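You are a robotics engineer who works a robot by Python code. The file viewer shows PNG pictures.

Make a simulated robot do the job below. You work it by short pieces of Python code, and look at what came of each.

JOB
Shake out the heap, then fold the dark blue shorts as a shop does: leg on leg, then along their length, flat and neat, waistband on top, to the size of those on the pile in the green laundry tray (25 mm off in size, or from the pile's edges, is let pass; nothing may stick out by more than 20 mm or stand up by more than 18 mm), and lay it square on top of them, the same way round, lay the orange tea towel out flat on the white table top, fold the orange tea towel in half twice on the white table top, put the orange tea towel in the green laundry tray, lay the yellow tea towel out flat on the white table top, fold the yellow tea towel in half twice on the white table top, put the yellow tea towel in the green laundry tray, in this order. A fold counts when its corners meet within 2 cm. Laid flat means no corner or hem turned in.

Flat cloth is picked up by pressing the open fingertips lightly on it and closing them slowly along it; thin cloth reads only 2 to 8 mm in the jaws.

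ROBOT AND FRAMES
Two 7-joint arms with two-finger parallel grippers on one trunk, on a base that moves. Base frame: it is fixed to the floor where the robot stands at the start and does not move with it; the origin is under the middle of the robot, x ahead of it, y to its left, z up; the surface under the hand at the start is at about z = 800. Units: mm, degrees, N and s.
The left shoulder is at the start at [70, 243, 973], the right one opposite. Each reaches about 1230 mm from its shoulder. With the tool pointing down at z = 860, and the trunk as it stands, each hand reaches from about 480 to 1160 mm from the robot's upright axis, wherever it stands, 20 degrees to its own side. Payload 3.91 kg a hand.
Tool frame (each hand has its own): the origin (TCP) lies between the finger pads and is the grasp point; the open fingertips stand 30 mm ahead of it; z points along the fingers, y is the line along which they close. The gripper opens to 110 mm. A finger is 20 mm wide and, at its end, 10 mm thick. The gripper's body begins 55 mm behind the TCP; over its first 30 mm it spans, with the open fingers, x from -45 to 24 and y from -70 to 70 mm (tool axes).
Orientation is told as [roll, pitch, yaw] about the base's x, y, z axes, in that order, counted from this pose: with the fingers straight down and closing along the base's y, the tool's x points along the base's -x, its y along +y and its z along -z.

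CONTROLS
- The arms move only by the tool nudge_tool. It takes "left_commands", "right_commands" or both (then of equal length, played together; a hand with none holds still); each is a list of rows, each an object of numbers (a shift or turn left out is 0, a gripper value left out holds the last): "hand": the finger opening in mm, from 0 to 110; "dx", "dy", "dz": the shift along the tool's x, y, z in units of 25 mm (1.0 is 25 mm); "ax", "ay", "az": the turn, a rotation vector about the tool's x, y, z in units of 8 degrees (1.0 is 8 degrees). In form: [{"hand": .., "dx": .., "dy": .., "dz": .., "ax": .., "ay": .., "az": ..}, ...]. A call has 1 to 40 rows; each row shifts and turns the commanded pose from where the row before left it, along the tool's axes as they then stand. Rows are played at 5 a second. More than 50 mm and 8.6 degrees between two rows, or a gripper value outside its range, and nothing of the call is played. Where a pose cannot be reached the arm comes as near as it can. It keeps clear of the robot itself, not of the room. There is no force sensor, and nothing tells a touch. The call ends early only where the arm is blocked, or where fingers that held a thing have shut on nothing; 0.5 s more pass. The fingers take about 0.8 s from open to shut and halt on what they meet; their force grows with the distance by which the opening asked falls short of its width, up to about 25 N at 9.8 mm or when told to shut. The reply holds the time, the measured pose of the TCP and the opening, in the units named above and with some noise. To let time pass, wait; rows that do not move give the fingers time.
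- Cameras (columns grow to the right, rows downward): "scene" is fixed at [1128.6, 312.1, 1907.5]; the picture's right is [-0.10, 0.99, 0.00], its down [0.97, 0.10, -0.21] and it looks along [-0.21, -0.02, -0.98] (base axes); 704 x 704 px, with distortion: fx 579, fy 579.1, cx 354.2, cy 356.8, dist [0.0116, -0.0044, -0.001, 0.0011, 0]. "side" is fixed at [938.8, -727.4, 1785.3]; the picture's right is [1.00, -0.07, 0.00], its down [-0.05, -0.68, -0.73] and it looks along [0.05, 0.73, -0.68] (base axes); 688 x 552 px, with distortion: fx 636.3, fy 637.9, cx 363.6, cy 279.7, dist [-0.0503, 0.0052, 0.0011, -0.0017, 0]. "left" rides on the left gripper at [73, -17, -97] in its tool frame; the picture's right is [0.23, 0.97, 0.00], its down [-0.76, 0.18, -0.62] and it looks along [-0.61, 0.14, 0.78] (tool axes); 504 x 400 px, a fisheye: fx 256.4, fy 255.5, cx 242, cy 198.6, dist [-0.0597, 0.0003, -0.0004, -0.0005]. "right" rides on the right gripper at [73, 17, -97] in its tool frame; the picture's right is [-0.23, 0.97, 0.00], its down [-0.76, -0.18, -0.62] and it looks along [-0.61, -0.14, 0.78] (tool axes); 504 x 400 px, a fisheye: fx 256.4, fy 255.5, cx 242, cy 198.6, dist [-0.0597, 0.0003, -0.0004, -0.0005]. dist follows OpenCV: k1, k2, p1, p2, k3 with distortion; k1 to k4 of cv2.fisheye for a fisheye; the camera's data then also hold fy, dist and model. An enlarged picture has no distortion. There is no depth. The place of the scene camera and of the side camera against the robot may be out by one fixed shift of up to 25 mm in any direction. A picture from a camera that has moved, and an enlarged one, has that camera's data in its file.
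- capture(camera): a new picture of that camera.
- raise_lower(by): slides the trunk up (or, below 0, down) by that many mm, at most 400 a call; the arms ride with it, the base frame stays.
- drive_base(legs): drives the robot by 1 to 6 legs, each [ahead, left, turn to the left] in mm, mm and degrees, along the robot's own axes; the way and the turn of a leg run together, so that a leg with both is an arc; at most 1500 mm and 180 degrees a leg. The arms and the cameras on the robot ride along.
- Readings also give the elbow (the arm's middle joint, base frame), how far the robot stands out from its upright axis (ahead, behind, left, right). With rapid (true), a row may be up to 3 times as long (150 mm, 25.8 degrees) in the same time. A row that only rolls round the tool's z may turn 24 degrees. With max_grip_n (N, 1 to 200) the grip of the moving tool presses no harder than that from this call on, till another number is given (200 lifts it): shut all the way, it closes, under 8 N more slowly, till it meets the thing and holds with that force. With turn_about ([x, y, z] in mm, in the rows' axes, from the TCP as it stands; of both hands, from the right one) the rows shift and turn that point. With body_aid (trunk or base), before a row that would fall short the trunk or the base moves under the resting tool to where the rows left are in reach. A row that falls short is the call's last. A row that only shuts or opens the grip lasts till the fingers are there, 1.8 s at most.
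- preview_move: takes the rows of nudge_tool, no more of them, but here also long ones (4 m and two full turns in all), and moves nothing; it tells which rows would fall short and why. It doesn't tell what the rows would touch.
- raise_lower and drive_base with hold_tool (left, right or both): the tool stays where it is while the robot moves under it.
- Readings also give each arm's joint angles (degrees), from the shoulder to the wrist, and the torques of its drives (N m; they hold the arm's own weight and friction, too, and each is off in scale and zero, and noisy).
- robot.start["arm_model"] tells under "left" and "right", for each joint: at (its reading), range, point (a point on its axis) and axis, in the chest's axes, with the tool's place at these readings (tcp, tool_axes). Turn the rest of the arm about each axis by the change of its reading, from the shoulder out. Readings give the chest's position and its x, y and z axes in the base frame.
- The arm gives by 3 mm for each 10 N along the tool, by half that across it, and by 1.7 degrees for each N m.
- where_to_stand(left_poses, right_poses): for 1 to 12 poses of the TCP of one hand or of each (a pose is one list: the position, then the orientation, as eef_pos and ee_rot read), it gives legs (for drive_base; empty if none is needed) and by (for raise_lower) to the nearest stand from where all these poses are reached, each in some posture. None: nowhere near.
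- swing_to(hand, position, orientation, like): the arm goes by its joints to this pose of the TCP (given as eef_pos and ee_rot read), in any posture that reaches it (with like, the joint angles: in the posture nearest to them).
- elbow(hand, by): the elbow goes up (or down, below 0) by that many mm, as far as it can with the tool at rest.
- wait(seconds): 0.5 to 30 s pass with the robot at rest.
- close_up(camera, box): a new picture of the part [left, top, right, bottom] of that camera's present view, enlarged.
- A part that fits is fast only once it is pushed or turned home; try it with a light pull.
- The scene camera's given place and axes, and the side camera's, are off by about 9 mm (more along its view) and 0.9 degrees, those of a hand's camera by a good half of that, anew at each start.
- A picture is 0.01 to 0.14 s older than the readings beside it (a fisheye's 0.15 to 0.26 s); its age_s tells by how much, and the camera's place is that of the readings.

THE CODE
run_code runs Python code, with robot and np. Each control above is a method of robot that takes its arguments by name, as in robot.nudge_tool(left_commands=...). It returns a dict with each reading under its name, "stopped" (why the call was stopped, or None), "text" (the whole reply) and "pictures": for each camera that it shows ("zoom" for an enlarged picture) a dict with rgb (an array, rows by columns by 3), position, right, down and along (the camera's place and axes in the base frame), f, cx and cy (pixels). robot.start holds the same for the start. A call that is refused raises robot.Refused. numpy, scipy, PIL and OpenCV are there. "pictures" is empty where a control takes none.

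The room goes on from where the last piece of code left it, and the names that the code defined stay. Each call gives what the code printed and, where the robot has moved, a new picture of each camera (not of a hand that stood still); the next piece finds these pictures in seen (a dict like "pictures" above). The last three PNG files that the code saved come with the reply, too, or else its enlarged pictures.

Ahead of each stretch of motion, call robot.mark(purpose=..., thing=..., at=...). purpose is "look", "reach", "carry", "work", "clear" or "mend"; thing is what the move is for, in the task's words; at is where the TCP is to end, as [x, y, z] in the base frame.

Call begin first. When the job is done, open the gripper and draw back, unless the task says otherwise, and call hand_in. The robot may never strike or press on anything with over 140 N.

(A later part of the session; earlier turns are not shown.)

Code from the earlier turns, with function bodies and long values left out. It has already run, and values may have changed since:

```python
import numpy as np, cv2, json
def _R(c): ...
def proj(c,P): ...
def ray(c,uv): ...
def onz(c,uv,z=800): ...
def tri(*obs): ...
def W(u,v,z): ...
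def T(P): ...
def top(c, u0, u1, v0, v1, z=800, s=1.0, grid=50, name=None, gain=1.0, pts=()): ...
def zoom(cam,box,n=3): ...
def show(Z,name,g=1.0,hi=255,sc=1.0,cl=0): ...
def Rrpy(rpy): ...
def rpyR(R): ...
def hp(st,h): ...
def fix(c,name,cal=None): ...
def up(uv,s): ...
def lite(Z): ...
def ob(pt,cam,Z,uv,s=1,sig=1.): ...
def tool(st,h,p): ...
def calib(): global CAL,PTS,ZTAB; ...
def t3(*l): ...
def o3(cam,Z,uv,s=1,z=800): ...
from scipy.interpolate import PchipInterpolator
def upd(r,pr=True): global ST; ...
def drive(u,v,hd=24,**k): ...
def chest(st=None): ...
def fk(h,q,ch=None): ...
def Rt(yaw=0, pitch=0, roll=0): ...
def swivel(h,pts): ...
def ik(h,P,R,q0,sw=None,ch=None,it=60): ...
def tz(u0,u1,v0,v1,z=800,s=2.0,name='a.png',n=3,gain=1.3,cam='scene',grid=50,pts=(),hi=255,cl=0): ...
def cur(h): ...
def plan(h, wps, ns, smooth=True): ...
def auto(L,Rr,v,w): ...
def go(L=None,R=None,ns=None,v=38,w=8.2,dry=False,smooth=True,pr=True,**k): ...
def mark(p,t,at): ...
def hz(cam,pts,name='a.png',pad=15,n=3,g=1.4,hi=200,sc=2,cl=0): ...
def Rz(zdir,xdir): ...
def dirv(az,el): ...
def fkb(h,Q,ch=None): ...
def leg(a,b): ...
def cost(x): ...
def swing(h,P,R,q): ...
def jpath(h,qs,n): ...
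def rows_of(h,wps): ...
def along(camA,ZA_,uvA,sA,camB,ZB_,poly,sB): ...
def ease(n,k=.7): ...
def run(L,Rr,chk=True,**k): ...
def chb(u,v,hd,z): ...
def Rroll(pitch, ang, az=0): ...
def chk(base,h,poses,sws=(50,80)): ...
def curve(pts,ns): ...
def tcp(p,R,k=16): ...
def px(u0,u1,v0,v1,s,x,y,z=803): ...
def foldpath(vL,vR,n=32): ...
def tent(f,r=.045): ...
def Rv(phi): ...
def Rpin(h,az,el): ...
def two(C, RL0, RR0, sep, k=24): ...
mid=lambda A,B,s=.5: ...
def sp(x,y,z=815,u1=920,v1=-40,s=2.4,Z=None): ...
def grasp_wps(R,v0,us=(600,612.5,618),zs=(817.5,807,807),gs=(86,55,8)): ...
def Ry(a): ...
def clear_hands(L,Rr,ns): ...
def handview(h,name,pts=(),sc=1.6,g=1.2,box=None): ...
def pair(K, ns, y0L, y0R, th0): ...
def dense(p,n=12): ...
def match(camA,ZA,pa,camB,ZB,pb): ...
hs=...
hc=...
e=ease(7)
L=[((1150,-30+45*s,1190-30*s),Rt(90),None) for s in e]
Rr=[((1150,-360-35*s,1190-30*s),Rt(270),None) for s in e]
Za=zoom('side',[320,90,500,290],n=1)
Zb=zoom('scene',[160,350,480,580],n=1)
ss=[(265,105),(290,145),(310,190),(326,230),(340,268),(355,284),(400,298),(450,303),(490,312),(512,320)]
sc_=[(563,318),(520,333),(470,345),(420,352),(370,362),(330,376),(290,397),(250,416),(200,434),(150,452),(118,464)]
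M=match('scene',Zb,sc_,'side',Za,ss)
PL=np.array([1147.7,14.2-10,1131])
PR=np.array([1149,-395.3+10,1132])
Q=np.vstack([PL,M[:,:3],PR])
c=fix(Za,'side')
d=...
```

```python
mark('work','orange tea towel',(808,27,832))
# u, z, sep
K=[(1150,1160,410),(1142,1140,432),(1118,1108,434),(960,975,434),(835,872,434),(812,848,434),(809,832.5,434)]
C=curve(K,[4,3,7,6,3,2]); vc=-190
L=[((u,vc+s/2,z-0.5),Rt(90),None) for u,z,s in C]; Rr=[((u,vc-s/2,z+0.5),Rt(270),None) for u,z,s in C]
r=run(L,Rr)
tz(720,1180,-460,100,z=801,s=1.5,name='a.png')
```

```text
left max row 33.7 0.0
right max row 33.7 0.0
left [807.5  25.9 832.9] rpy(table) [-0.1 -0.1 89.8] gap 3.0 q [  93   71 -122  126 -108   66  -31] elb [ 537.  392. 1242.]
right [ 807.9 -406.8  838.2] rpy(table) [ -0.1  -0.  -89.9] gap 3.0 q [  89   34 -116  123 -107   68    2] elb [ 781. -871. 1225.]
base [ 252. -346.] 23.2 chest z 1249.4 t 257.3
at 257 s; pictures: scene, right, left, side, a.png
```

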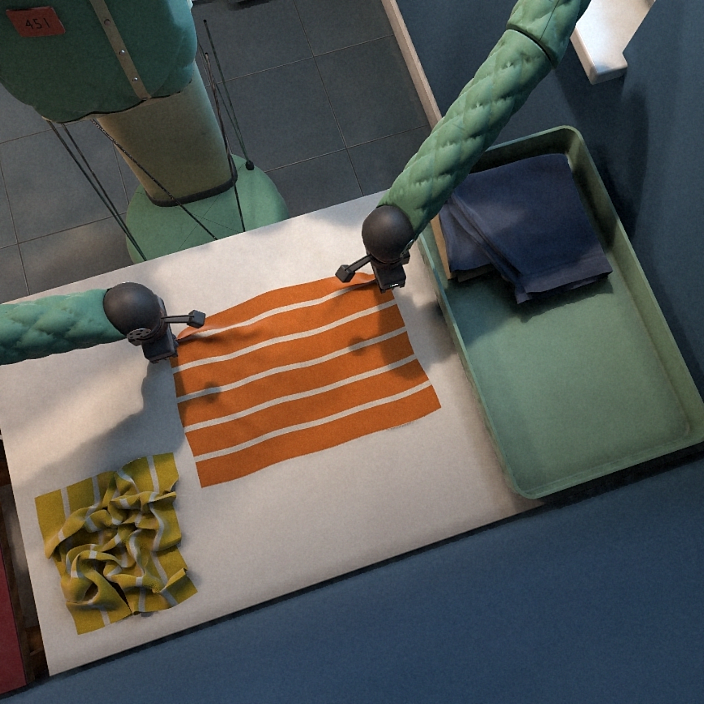

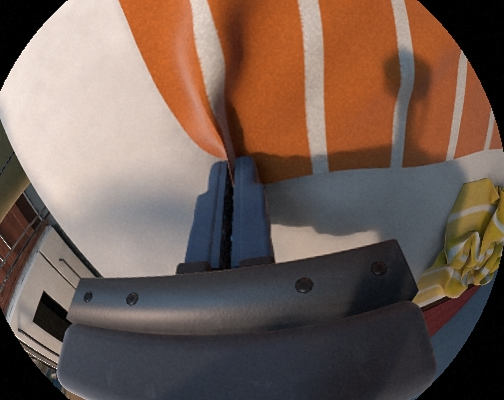

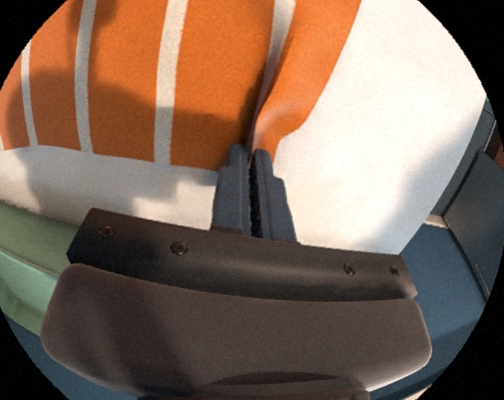

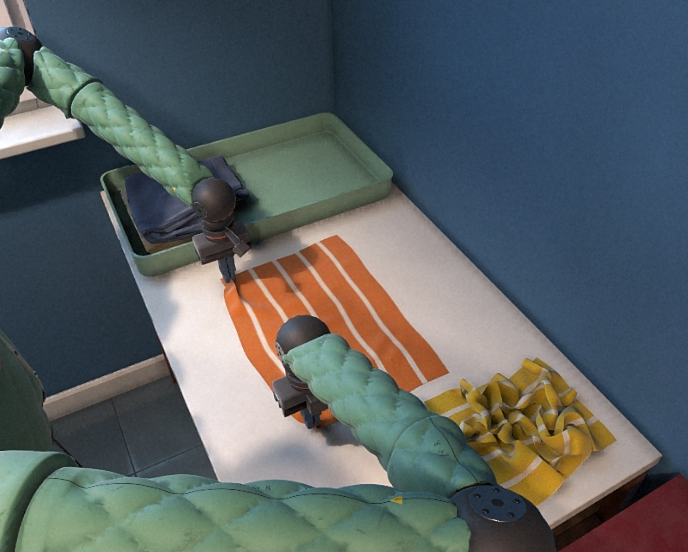

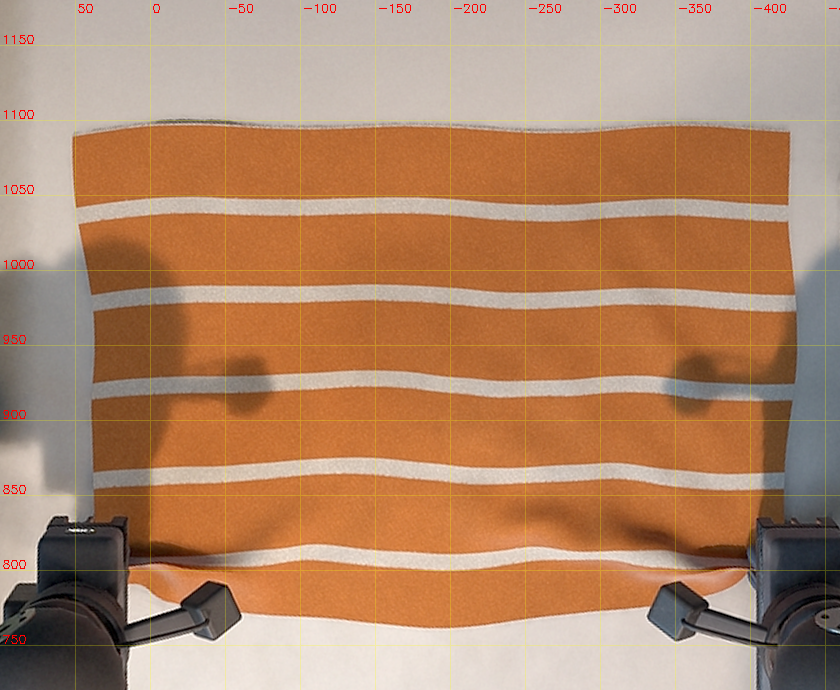

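```python
Z=zoom('right',[170,100,320,230]); show(Z,'a.png',g=1.6)
Z=zoom('side',[260,360,380,456]); show(Z,'b.png',g=1.6)
Z=zoom('side',[190,240,290,320]); show(Z,'c.png',g=1.6)
```

```text
at 257 s; pictures: a.png, b.png, c.png
```

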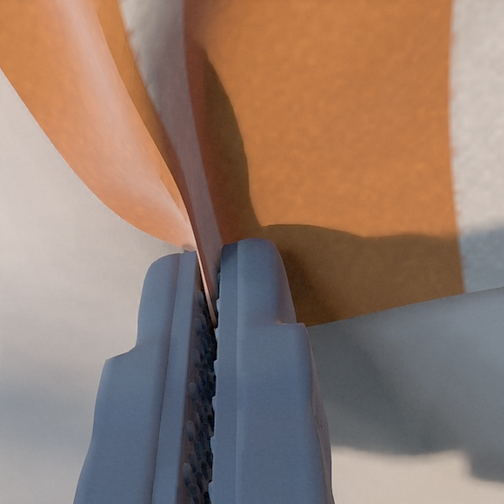

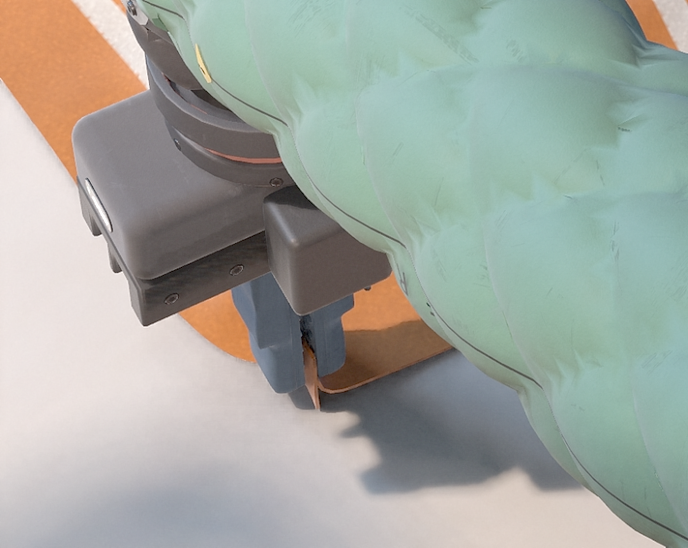

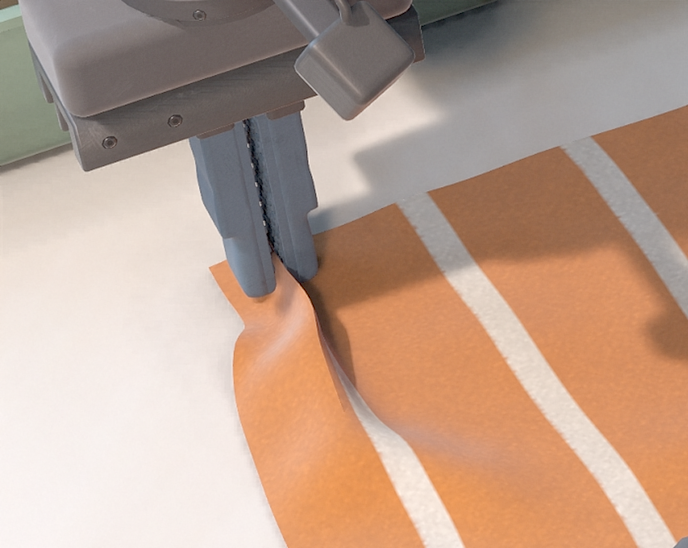

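```python
mark('clear','orange tea towel',(780,30,890))
L=[((807,31,836),Rt(90),None),((789,32,839),Rt(90),42),((784,25,885),Rt(95),44)]
Rr=[((807,-410,843),Rt(270),None),((789,-411,845),Rt(270),42),((782,-408,890),Rt(262),44)]
r=go(L,Rr,ns=[2,5,3])
tz(720,1180,-460,100,z=801,s=1.5,name='a.png')
```

```text
left [783.   24.1 886. ] rpy(table) [ 0.   0.1 95. ] gap 45.1 q [  96   75 -119  131 -105   71  -26] elb [ 502.  406. 1250.]
right [ 781.1 -408.   891. ] rpy(table) [  0.    0.  -97.8] gap 44.8 q [  92   36 -113  129 -104   72   12] elb [ 773. -884. 1249.]
base [ 252. -346.] 23.2 chest z 1250.0 t 260.1
at 260 s; pictures: scene, right, left, side, a.png
```

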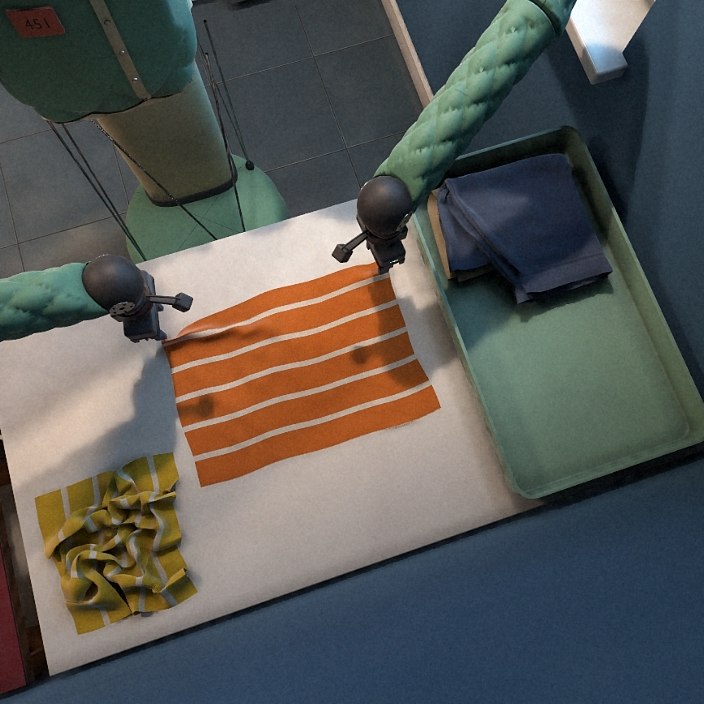

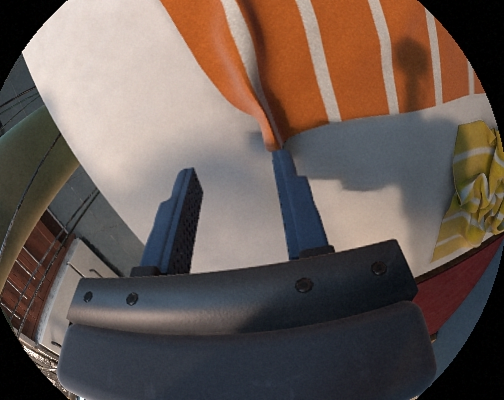

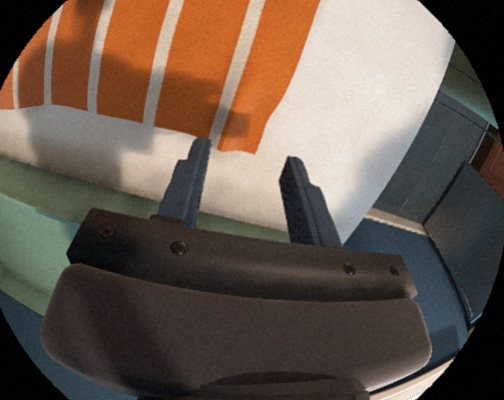

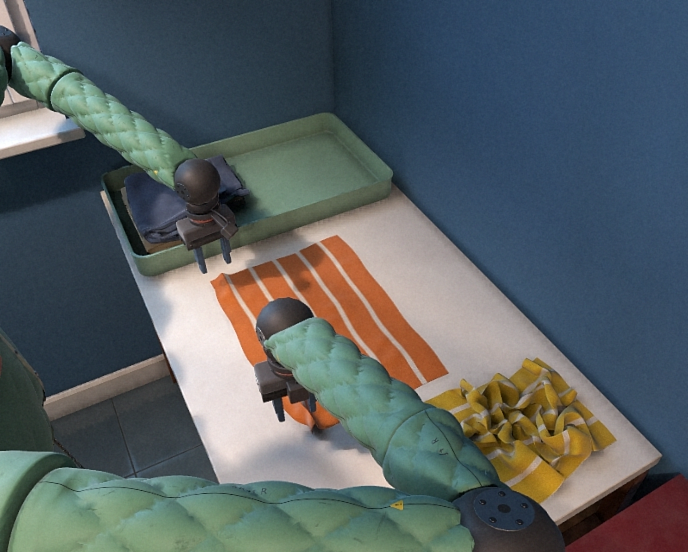

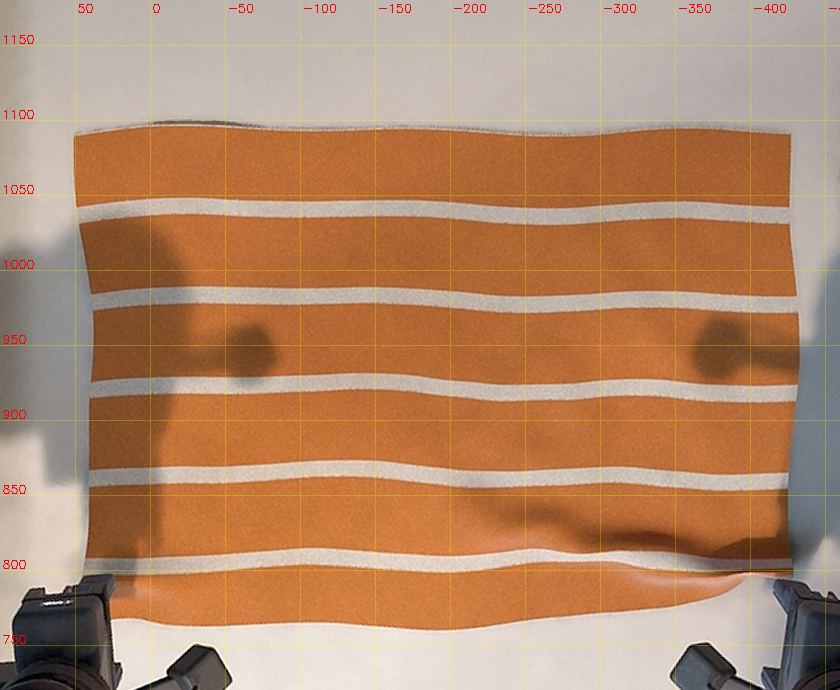

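```python
Zr=zoom('right',[200,50,340,170]); show(Zr,'a.png',g=1.4)
Zs=zoom('side',[270,375,360,447]); show(Zs,'b.png',g=1.6)
Zl=zoom('left',[170,70,310,190]); show(Zl,'c.png',g=1.2)
```

```text
at 260 s; pictures: a.png, b.png, c.png
```

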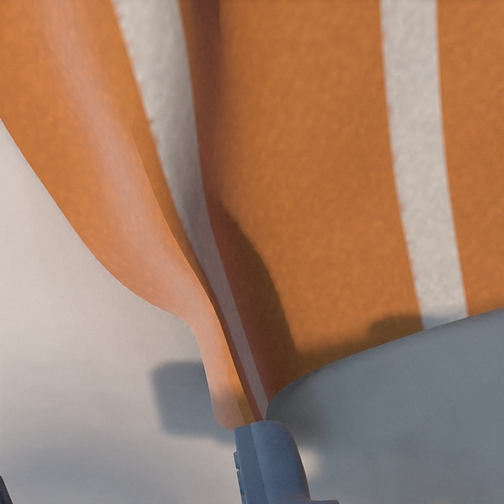

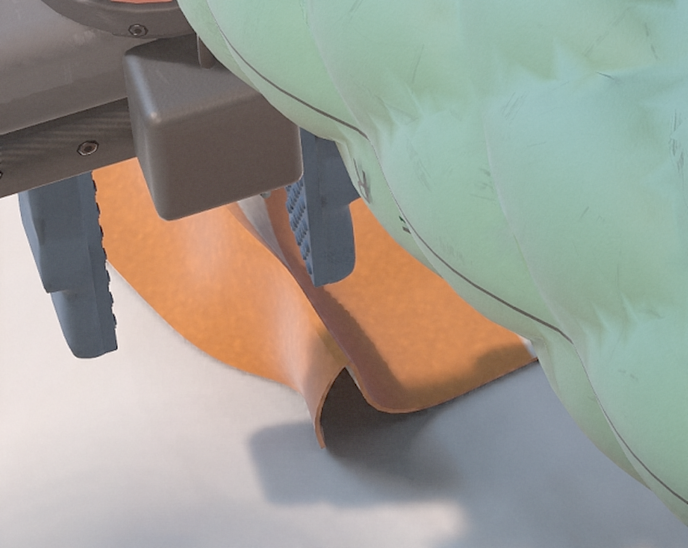

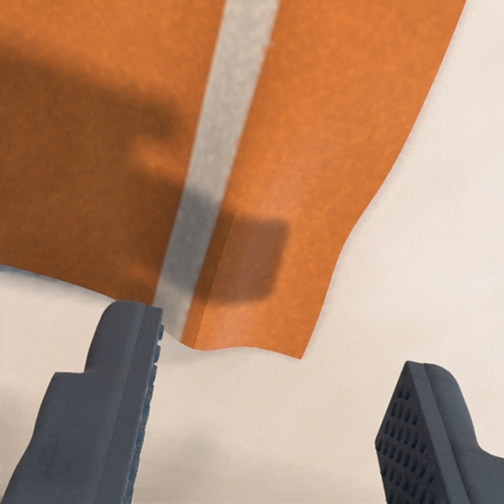

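```python
def onp(cam,Z,uv,ax,val):
    c=fix(Z,cam); P0=np.array(c['position'],float); a=T(P0); b=T(onz(c,np.array(uv,float),700)); s=(val-a[ax])/(b[ax]-a[ax]); return (a+s*(b-a)).round(1)
print('tip',o3('side',Zs,(325,449),1,801),'hem',o3('side',Zs,(285,384),1,801),o3('side',Zs,(230,366),1,801),'side edge',o3('side',Zs,(530,362),1,801))
for uv in[(343,368),(318,410),(385,411)]: print(uv,onp('side',Zs,uv,1,-426))
print('hem from hand',o3('right',Zr,(180,316),1,801),o3('right',Zr,(100,265),1,801))
print('tri',t3(('side',Zs,(285,384),1),('right',Zr,(180,316),1)))
Zs3=zoom('side',[195,255,265,311]); show(Zs3,'b.png',g=1.2)
print('left corner',o3('left',Zl,(302,357),1,801))
```

```text
tip [ 799.6 -423.7  801. ] hem [ 798.9 -402.9  801. ] [ 789.5 -392.1  801. ] side edge [ 852.9 -425.4  801. ]
(343, 368) [ 805.1 -426.   833.7]
(318, 410) [ 798.  -426.   821.6]
(385, 411) [ 814.6 -426.   809.1]
hem from hand [ 798.3 -400.   801. ] [ 784.3 -381.3  801. ]
tri (array([ 799., -401.,  798.]), [0.7, 0.7])
left corner [767.8  43.5 801. ]
at 260 s; pictures: b.png
```

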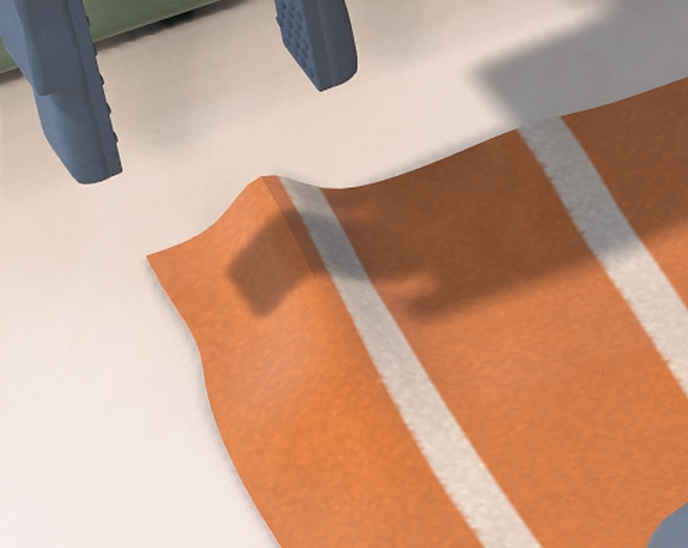

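```python
mark('mend','orange tea towel',(822,-415,830))
L=[((797,31,862),Rt(90),42),((801,32,838),Rt(90),42),((801,32,828.4),Rt(90),None)]
Rr=[((812,-413,858),Rt(270),45),((838,-413,837),Rt(270),None),((839,-413,829.5),Rt(270),None)]
r=go(L,Rr,ns=[3,4,2])
Zr=zoom('right',[160,70,340,220]); show(Zr,'a.png',g=1.4)
Zs=zoom('side',[270,375,360,447]); show(Zs,'b.png',g=1.6)
```

```text
left [800.2  31.1 830.2] rpy(table) [ 0.   0.  90.1] gap 42.2 q [  92   72 -122  126 -108   66  -31] elb [ 527.  396. 1239.]
right [ 837.9 -413.1  832.2] rpy(table) [  0.1  -0.1 -90. ] gap 44.8 q [  89   34 -116  120 -106   68   -2] elb [ 780. -873. 1223.]
base [ 252. -346.] 23.2 chest z 1249.8 t 262.4
at 262 s; pictures: scene, right, left, side, a.png, b.png
```

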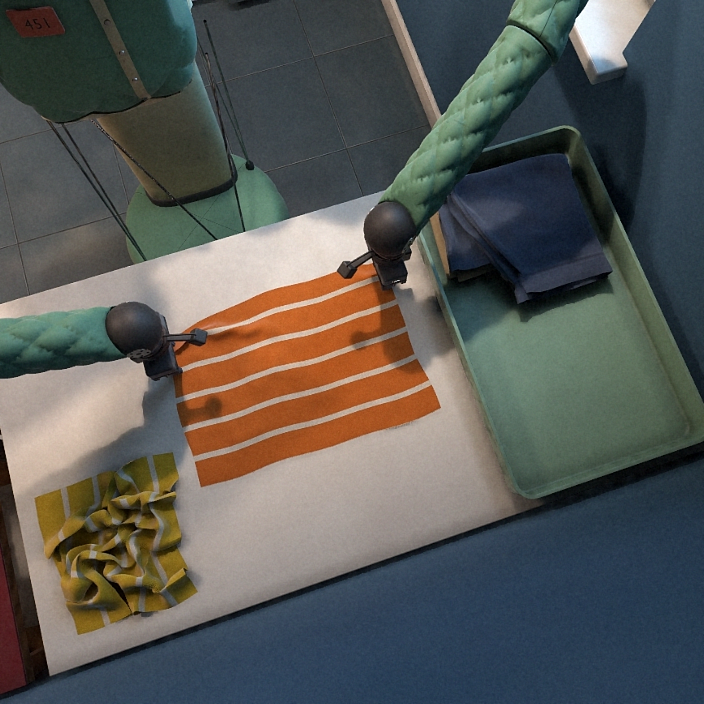

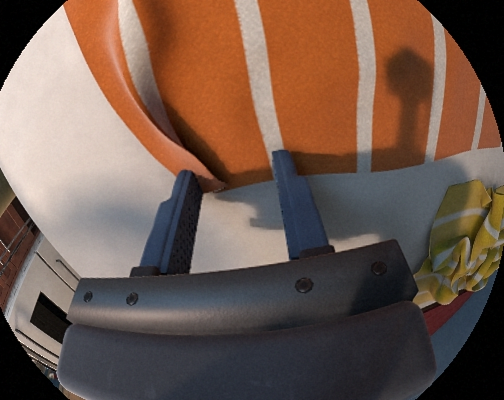

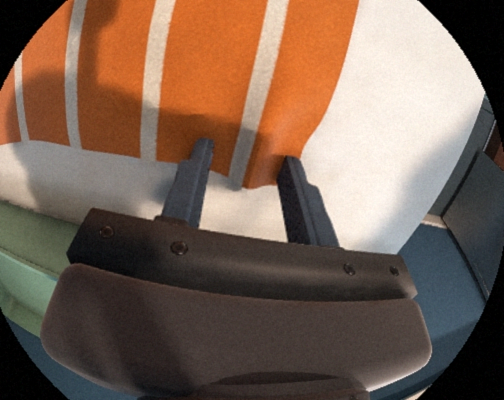

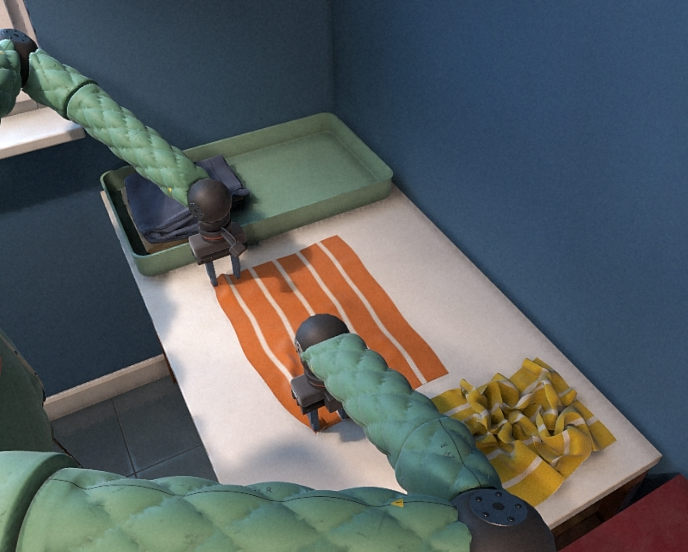

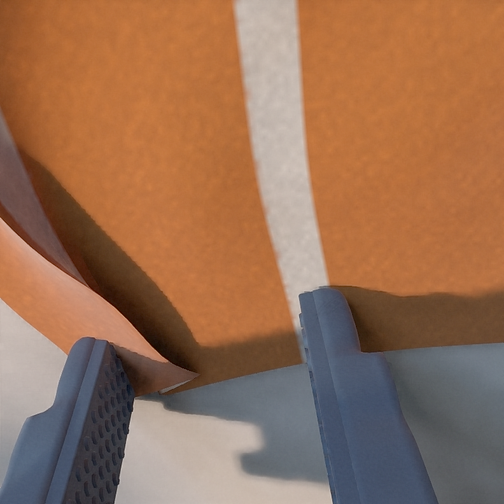

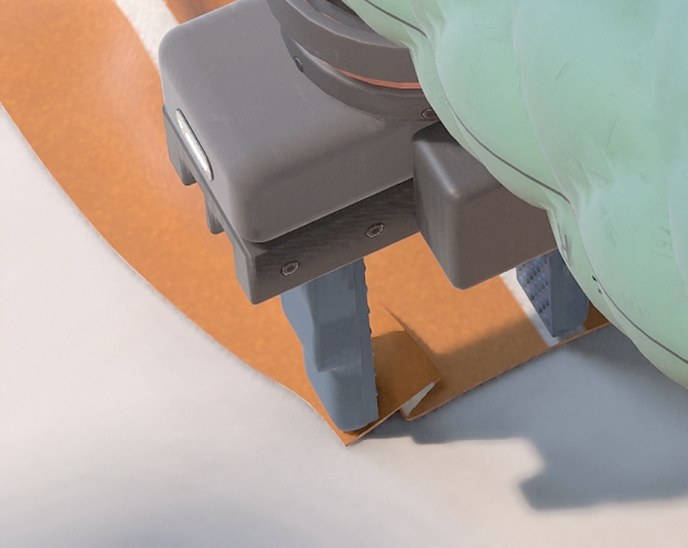

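```python
L=[((797,33,828.4),Rt(90),50),((797,33,828.4),Rt(90),None),((800,28,875),Rt(94),None)]
Rr=[((819,-415,829.5),Rt(270),85),((819,-415,829.5),Rt(270),None),((812,-412,878),Rt(264),None)]
r=go(L,Rr,ns=[7,1,3])
tz(720,1180,-460,100,z=801,s=1.5,name='a.png')
Zs=zoom('side',[265,385,355,457]); show(Zs,'b.png',g=1.6)
Zs3=zoom('side',[195,255,265,311]); show(Zs3,'c.png',g=1.2)
```

```text
left [798.8  27.1 875.8] rpy(table) [ 0.   0.  93.8] gap 49.2 q [  96   74 -121  129 -105   70  -28] elb [ 514.  402. 1251.]
right [ 810.6 -412.2  879.3] rpy(table) [  0.    0.  -95.9] gap 85.5 q [  91   36 -114  125 -103   71    7] elb [ 773. -884. 1246.]
base [ 252. -346.] 23.2 chest z 1249.5 t 265.5
at 266 s; pictures: scene, right, left, side, a.png, b.png, c.png
```

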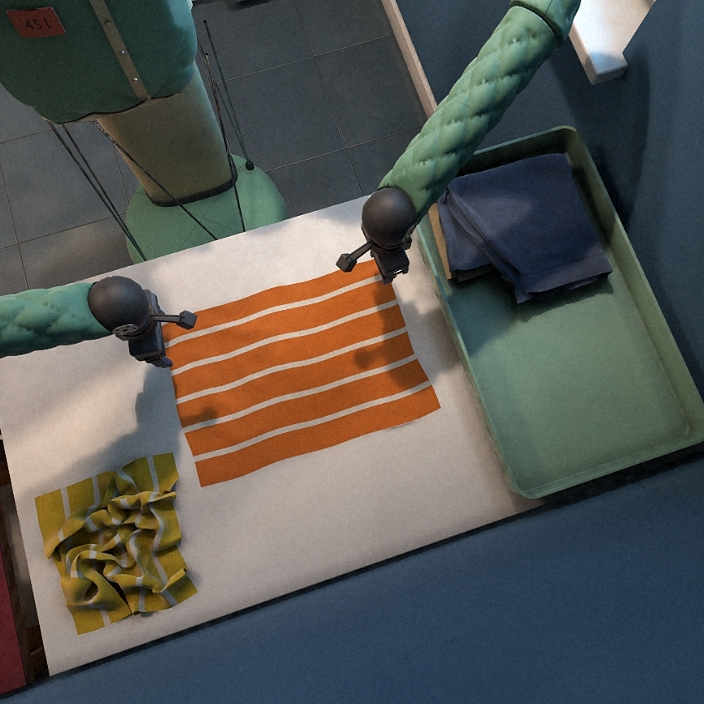

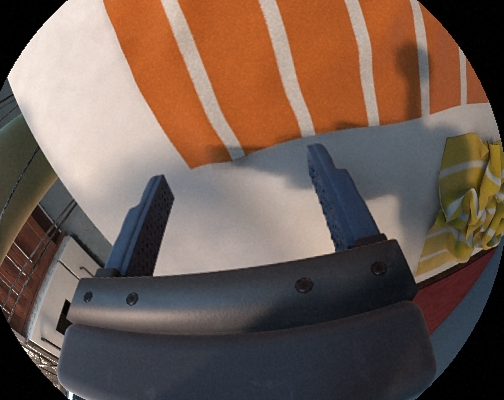

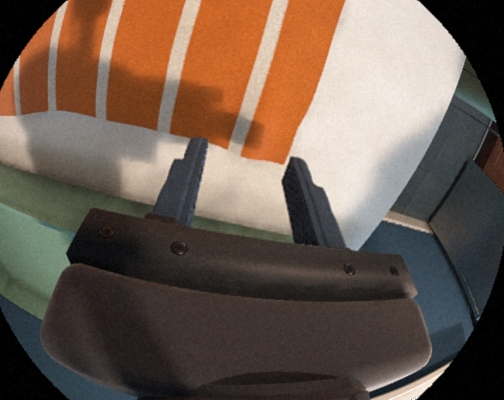

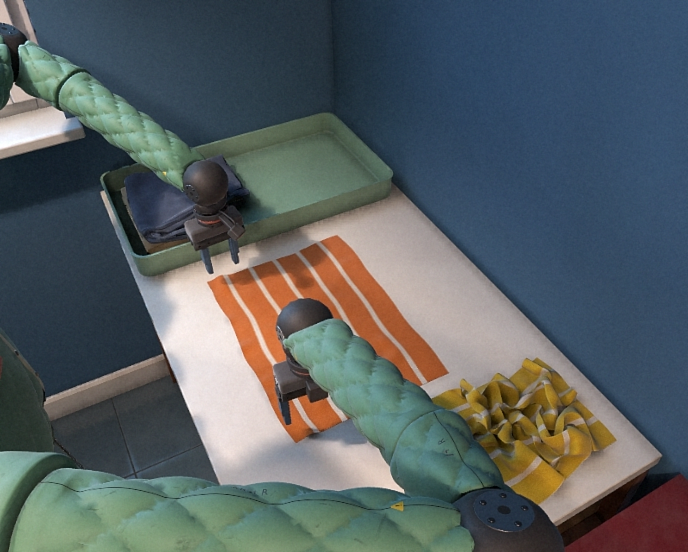

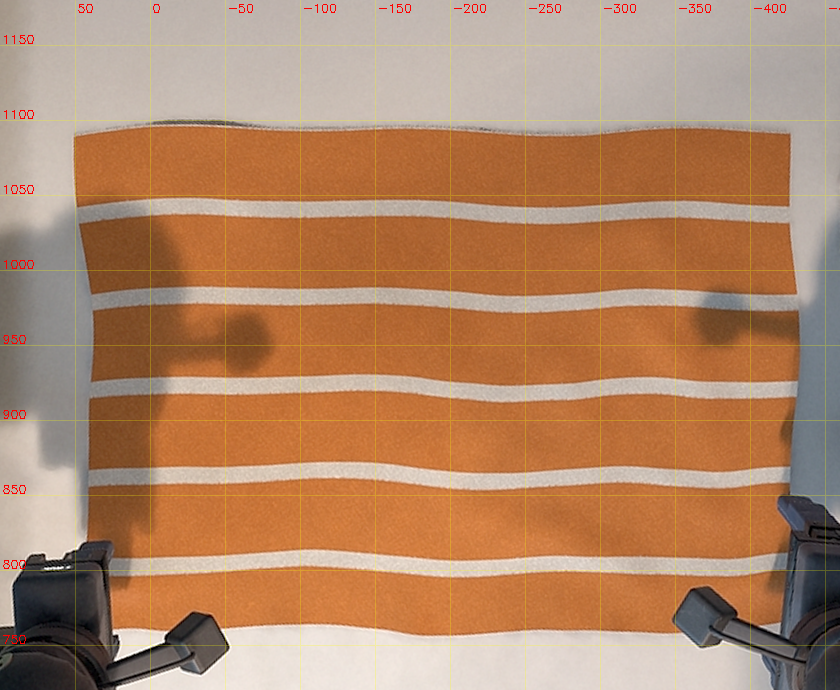

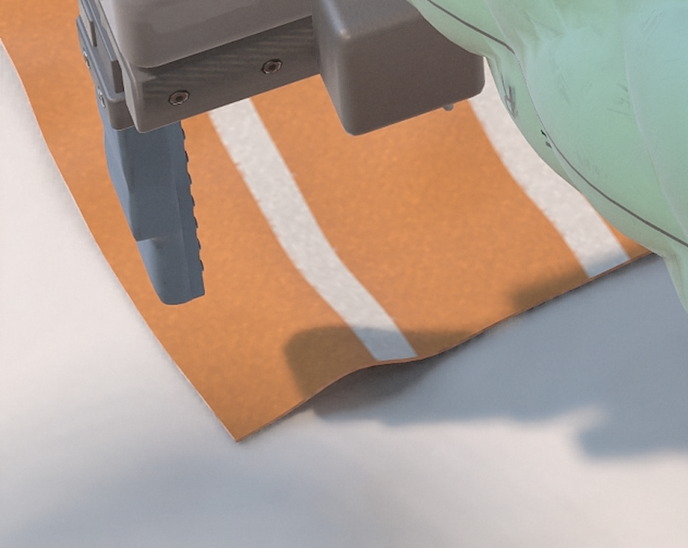

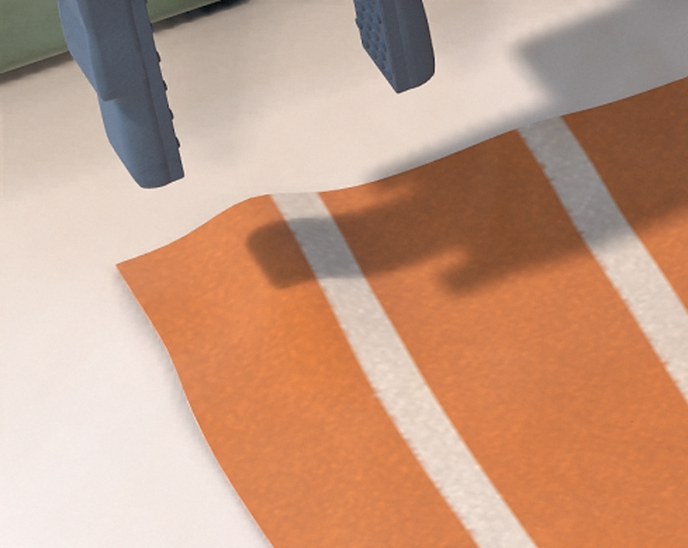

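```python
def corners_mask(raw,col):
    hsv=cv2.cvtColor(raw,cv2.COLOR_RGB2HSV); H,Sat,V=[hsv[...,i].astype(int) for i in range(3)]
    return ((Sat>90)&(V>40)&((H<18) if col=='o' else ((H>=18)&(H<40)))).astype(np.uint8)
cl=fix(robot.capture(camera='left')['pictures']['left'],'left'); cr=fix(robot.capture(camera='right')['pictures']['right'],'right')
top(cl,740,850,-20,90,z=801.5,s=5,grid=10,name='a.png'); top(cr,740,850,-470,-360,z=801.5,s=5,grid=10,name='b.png')
tz(1050,1130,-450,80,z=801.5,s=2.4,name='c.png',grid=10)
```

```text
at 266 s; pictures: a.png, b.png, c.png
```

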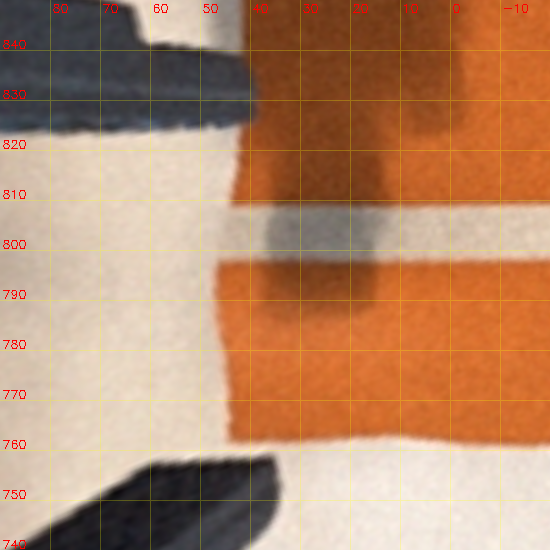

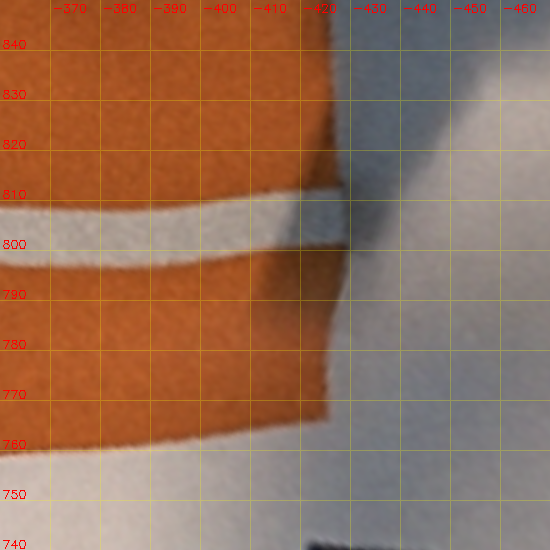

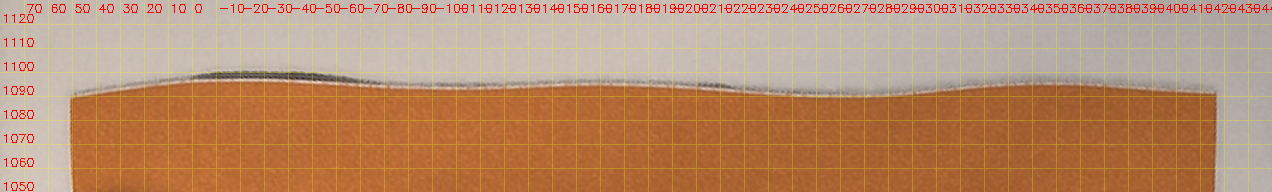

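```python
mark('reach','orange tea towel',(1082,-188,829))
RL=RR=Rt(180)
L=[((950,-70,895),Rt(135),45),((1075,-181,868),Rt(178),45),((1082,-188,848),RL,45)]
Rr=[((790,-310,892),Rt(222),62),((772,-197,868),Rt(182),45),((771,-190.7,848),RR,45)]
ns=[6,6,2]; print(clear_hands(L,Rr,ns))
r=go(L,Rr,ns=ns)
cl=fix(robot.capture(camera='left')['pictures']['left'],'left'); cr=fix(robot.capture(camera='right')['pictures']['right'],'right')
top(cl,1040,1150,-245,-135,z=801.5,s=5,grid=10,name='a.png'); top(cr,720,830,-245,-135,z=801.5,s=5,grid=10,name='b.png')
```

```text
[205 186 172 165 150 125 103  90  93 110 132 149 156 159]
left [1080.6 -188.2  849.1] rpy(table) [   0.     0.2 -180. ] gap 46.2 q [  89   36 -110   92  -93   69   57] elb [ 783.  180. 1227.]
right [ 769.6 -190.8  848.8] rpy(table) [ 1.000e-01 -0.000e+00 -1.798e+02] gap 44.8 q [  80   12 -105  114 -106   79  104] elb [ 845. -674. 1152.]
base [ 252. -346.] 23.2 chest z 1249.4 t 269.2
at 269 s; pictures: scene, right, left, side, a.png, b.png
```

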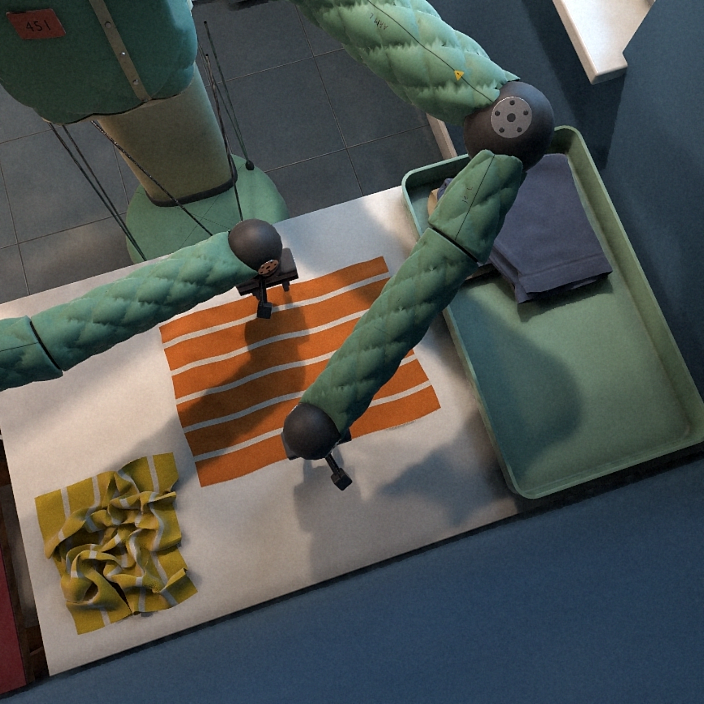

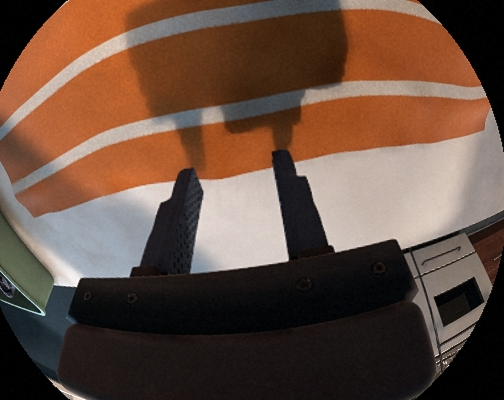

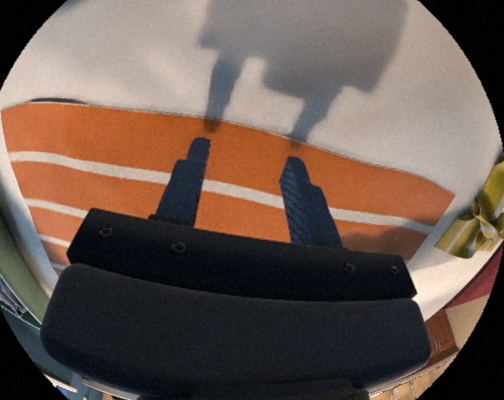

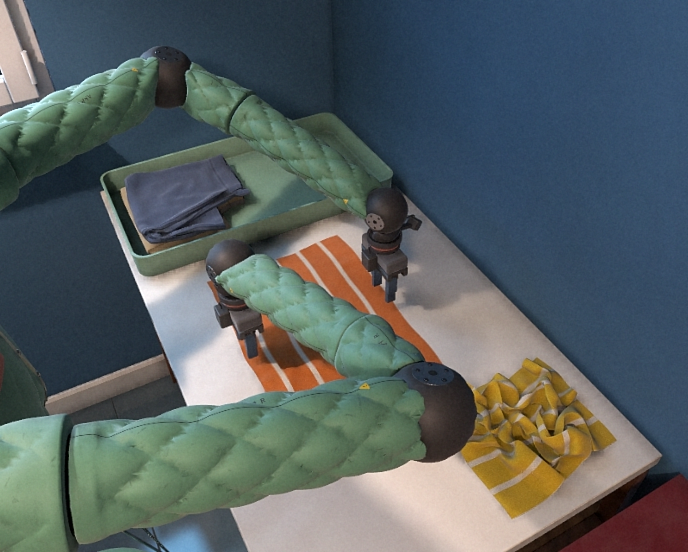

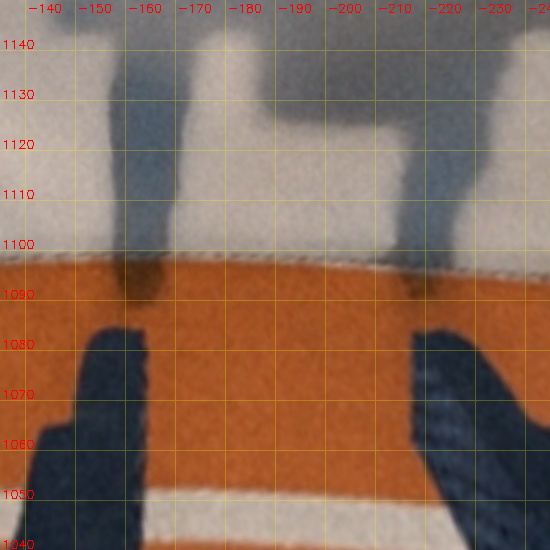

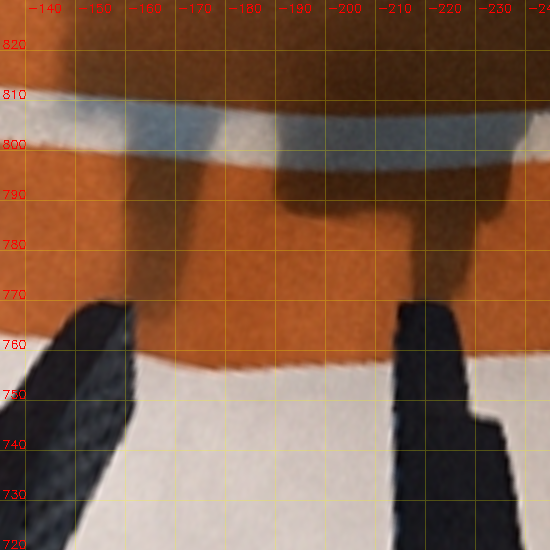

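```python
L=[((1084.5,-188,833),RL,None),((1084.5,-188,827.8),RL,None)]
Rr=[((773,-190.7,834),RR,None),((773,-190.7,828.8),RR,None)]
r=go(L,Rr,ns=[2,2])
r=go([(None,None,0)],[(None,None,0)],ns=[8])
Z=zoom('left',[170,60,330,200]); show(Z,'a.png',g=1.3)
Z=zoom('right',[150,70,320,220]); show(Z,'b.png',g=1.6)
```

```text
left [1082.5 -188.9  829.7] rpy(table) [   0.     0.2 -180. ] gap 43.3 q [  88   35 -111   91  -93   67   57] elb [ 787.  174. 1221.]
right [ 771.9 -190.8  831.9] rpy(table) [   0.     0.  -179.8] gap 44.4 q [  80   12 -106  113 -107   78  104] elb [ 843. -673. 1144.]
base [ 252. -346.] 23.2 chest z 1249.5 t 270.5
left [1083.1 -188.2  830.3] rpy(table) [ 2.000e-01 -1.000e-01 -1.798e+02] gap 2.6 q [  88   35 -111   90  -92   67   57] elb [ 787.  174. 1220.]
right [ 772.  -190.6  831.8] rpy(table) [   0.     0.  -179.9] gap 3.0 q [  80   12 -106  113 -107   78  104] elb [ 843. -673. 1143.]
base [ 252. -346.] 23.2 chest z 1249.5 t 278.5
at 279 s; pictures: scene, right, left, side, a.png, b.png
```

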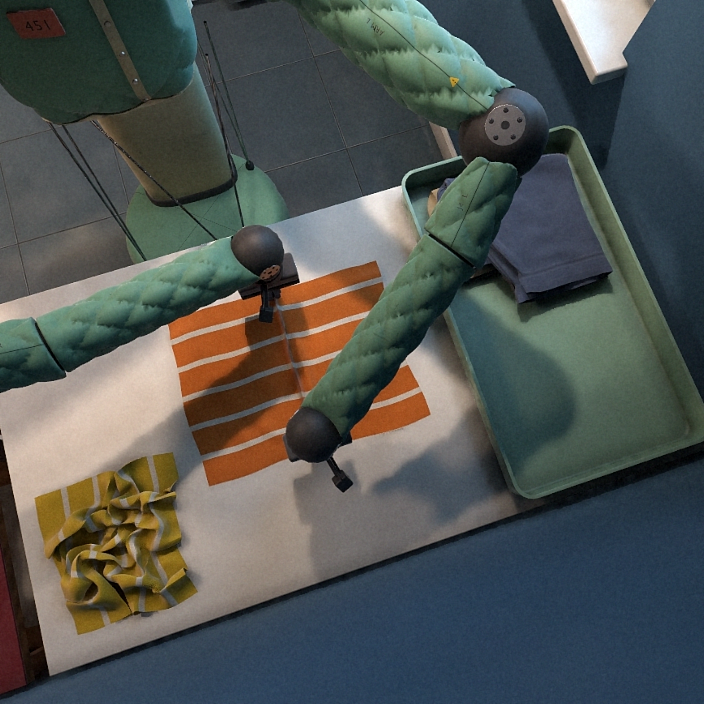

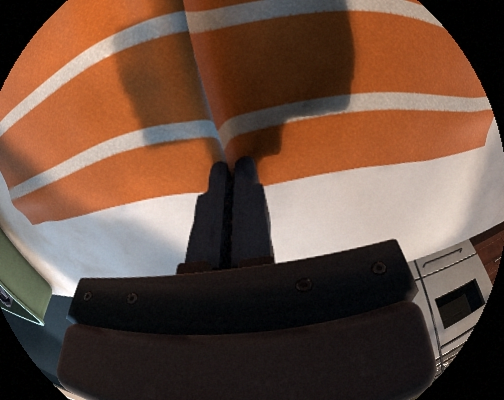

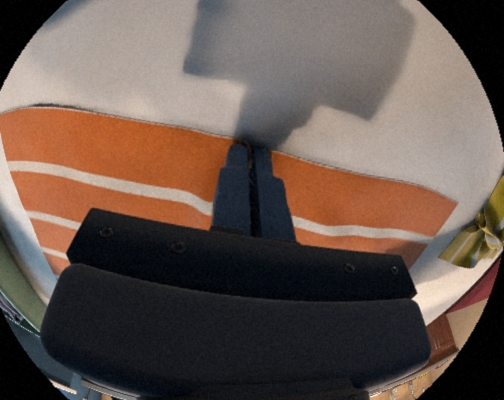

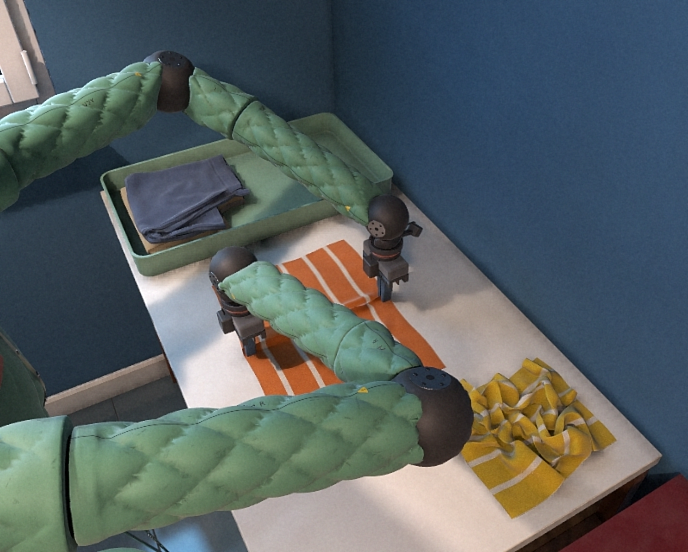

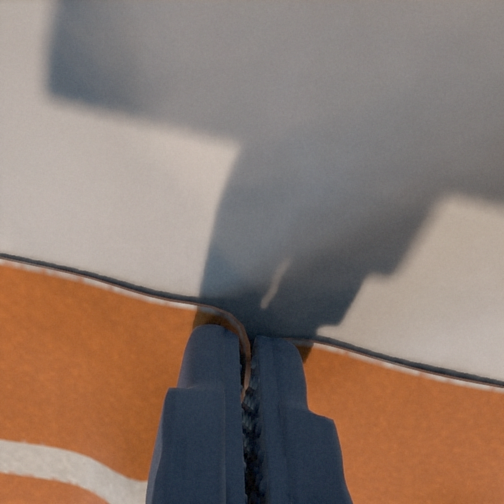

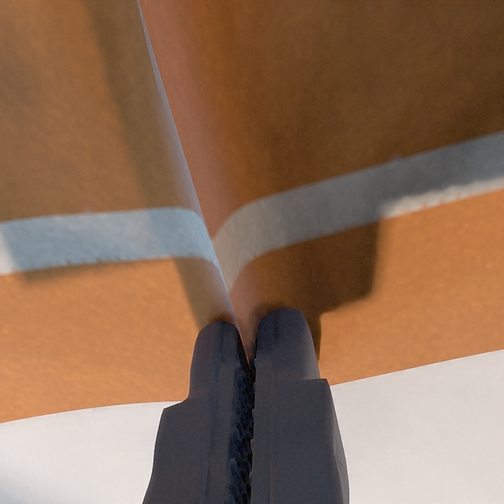

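```python
Z=tz(730,1130,-450,70,z=801.5,s=2,name='a.png',grid=20)
```

```text
at 279 s; pictures: a.png
```

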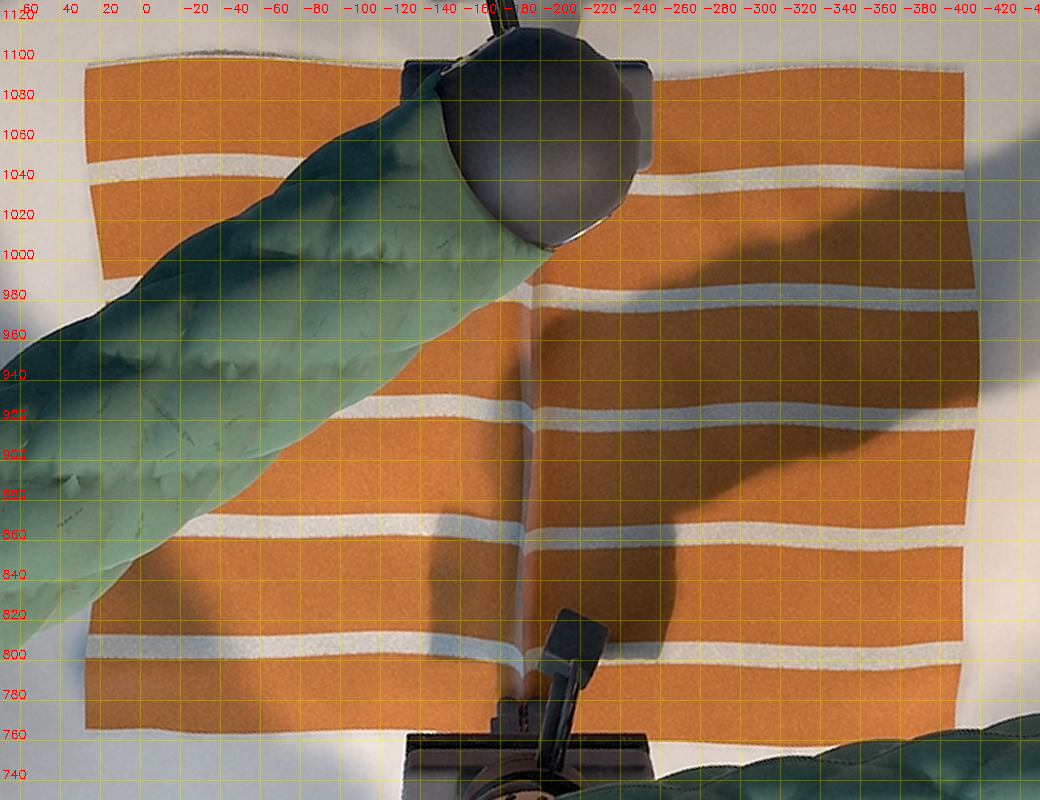

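```python
mark('work','orange tea towel',(1085,-300,1072))
K=[(0,828.3),(-3,855),(-50,960),(-100,1050),(-110,1072)]
C=curve(K,[3,5,6,5])
L=[((1085,-188+dv*(112/110),z),RL,None) for dv,z in C]; Rr=[((772,-190.7+dv*(109.3/110),z),RR,None) for dv,z in C]
r=run(L,Rr)
```

```text
left max row 26.6 0.0
right max row 26.5 0.0
left [1083.2 -300.8 1073.3] rpy(table) [ 3.000e-01  1.000e-01 -1.798e+02] gap 2.6 q [ 101   29 -103   93  -81   81   63] elb [ 807.  122. 1336.]
right [ 771.3 -300.2 1072.7] rpy(table) [ 0.0e+00 -1.0e-01 -1.8e+02] gap 3.0 q [ 95  26 -92 128 -87  87 101] elb [ 817. -797. 1290.]
base [ 252. -346.] 23.2 chest z 1248.5 t 283.4
at 283 s; pictures: scene, right, left, side
```

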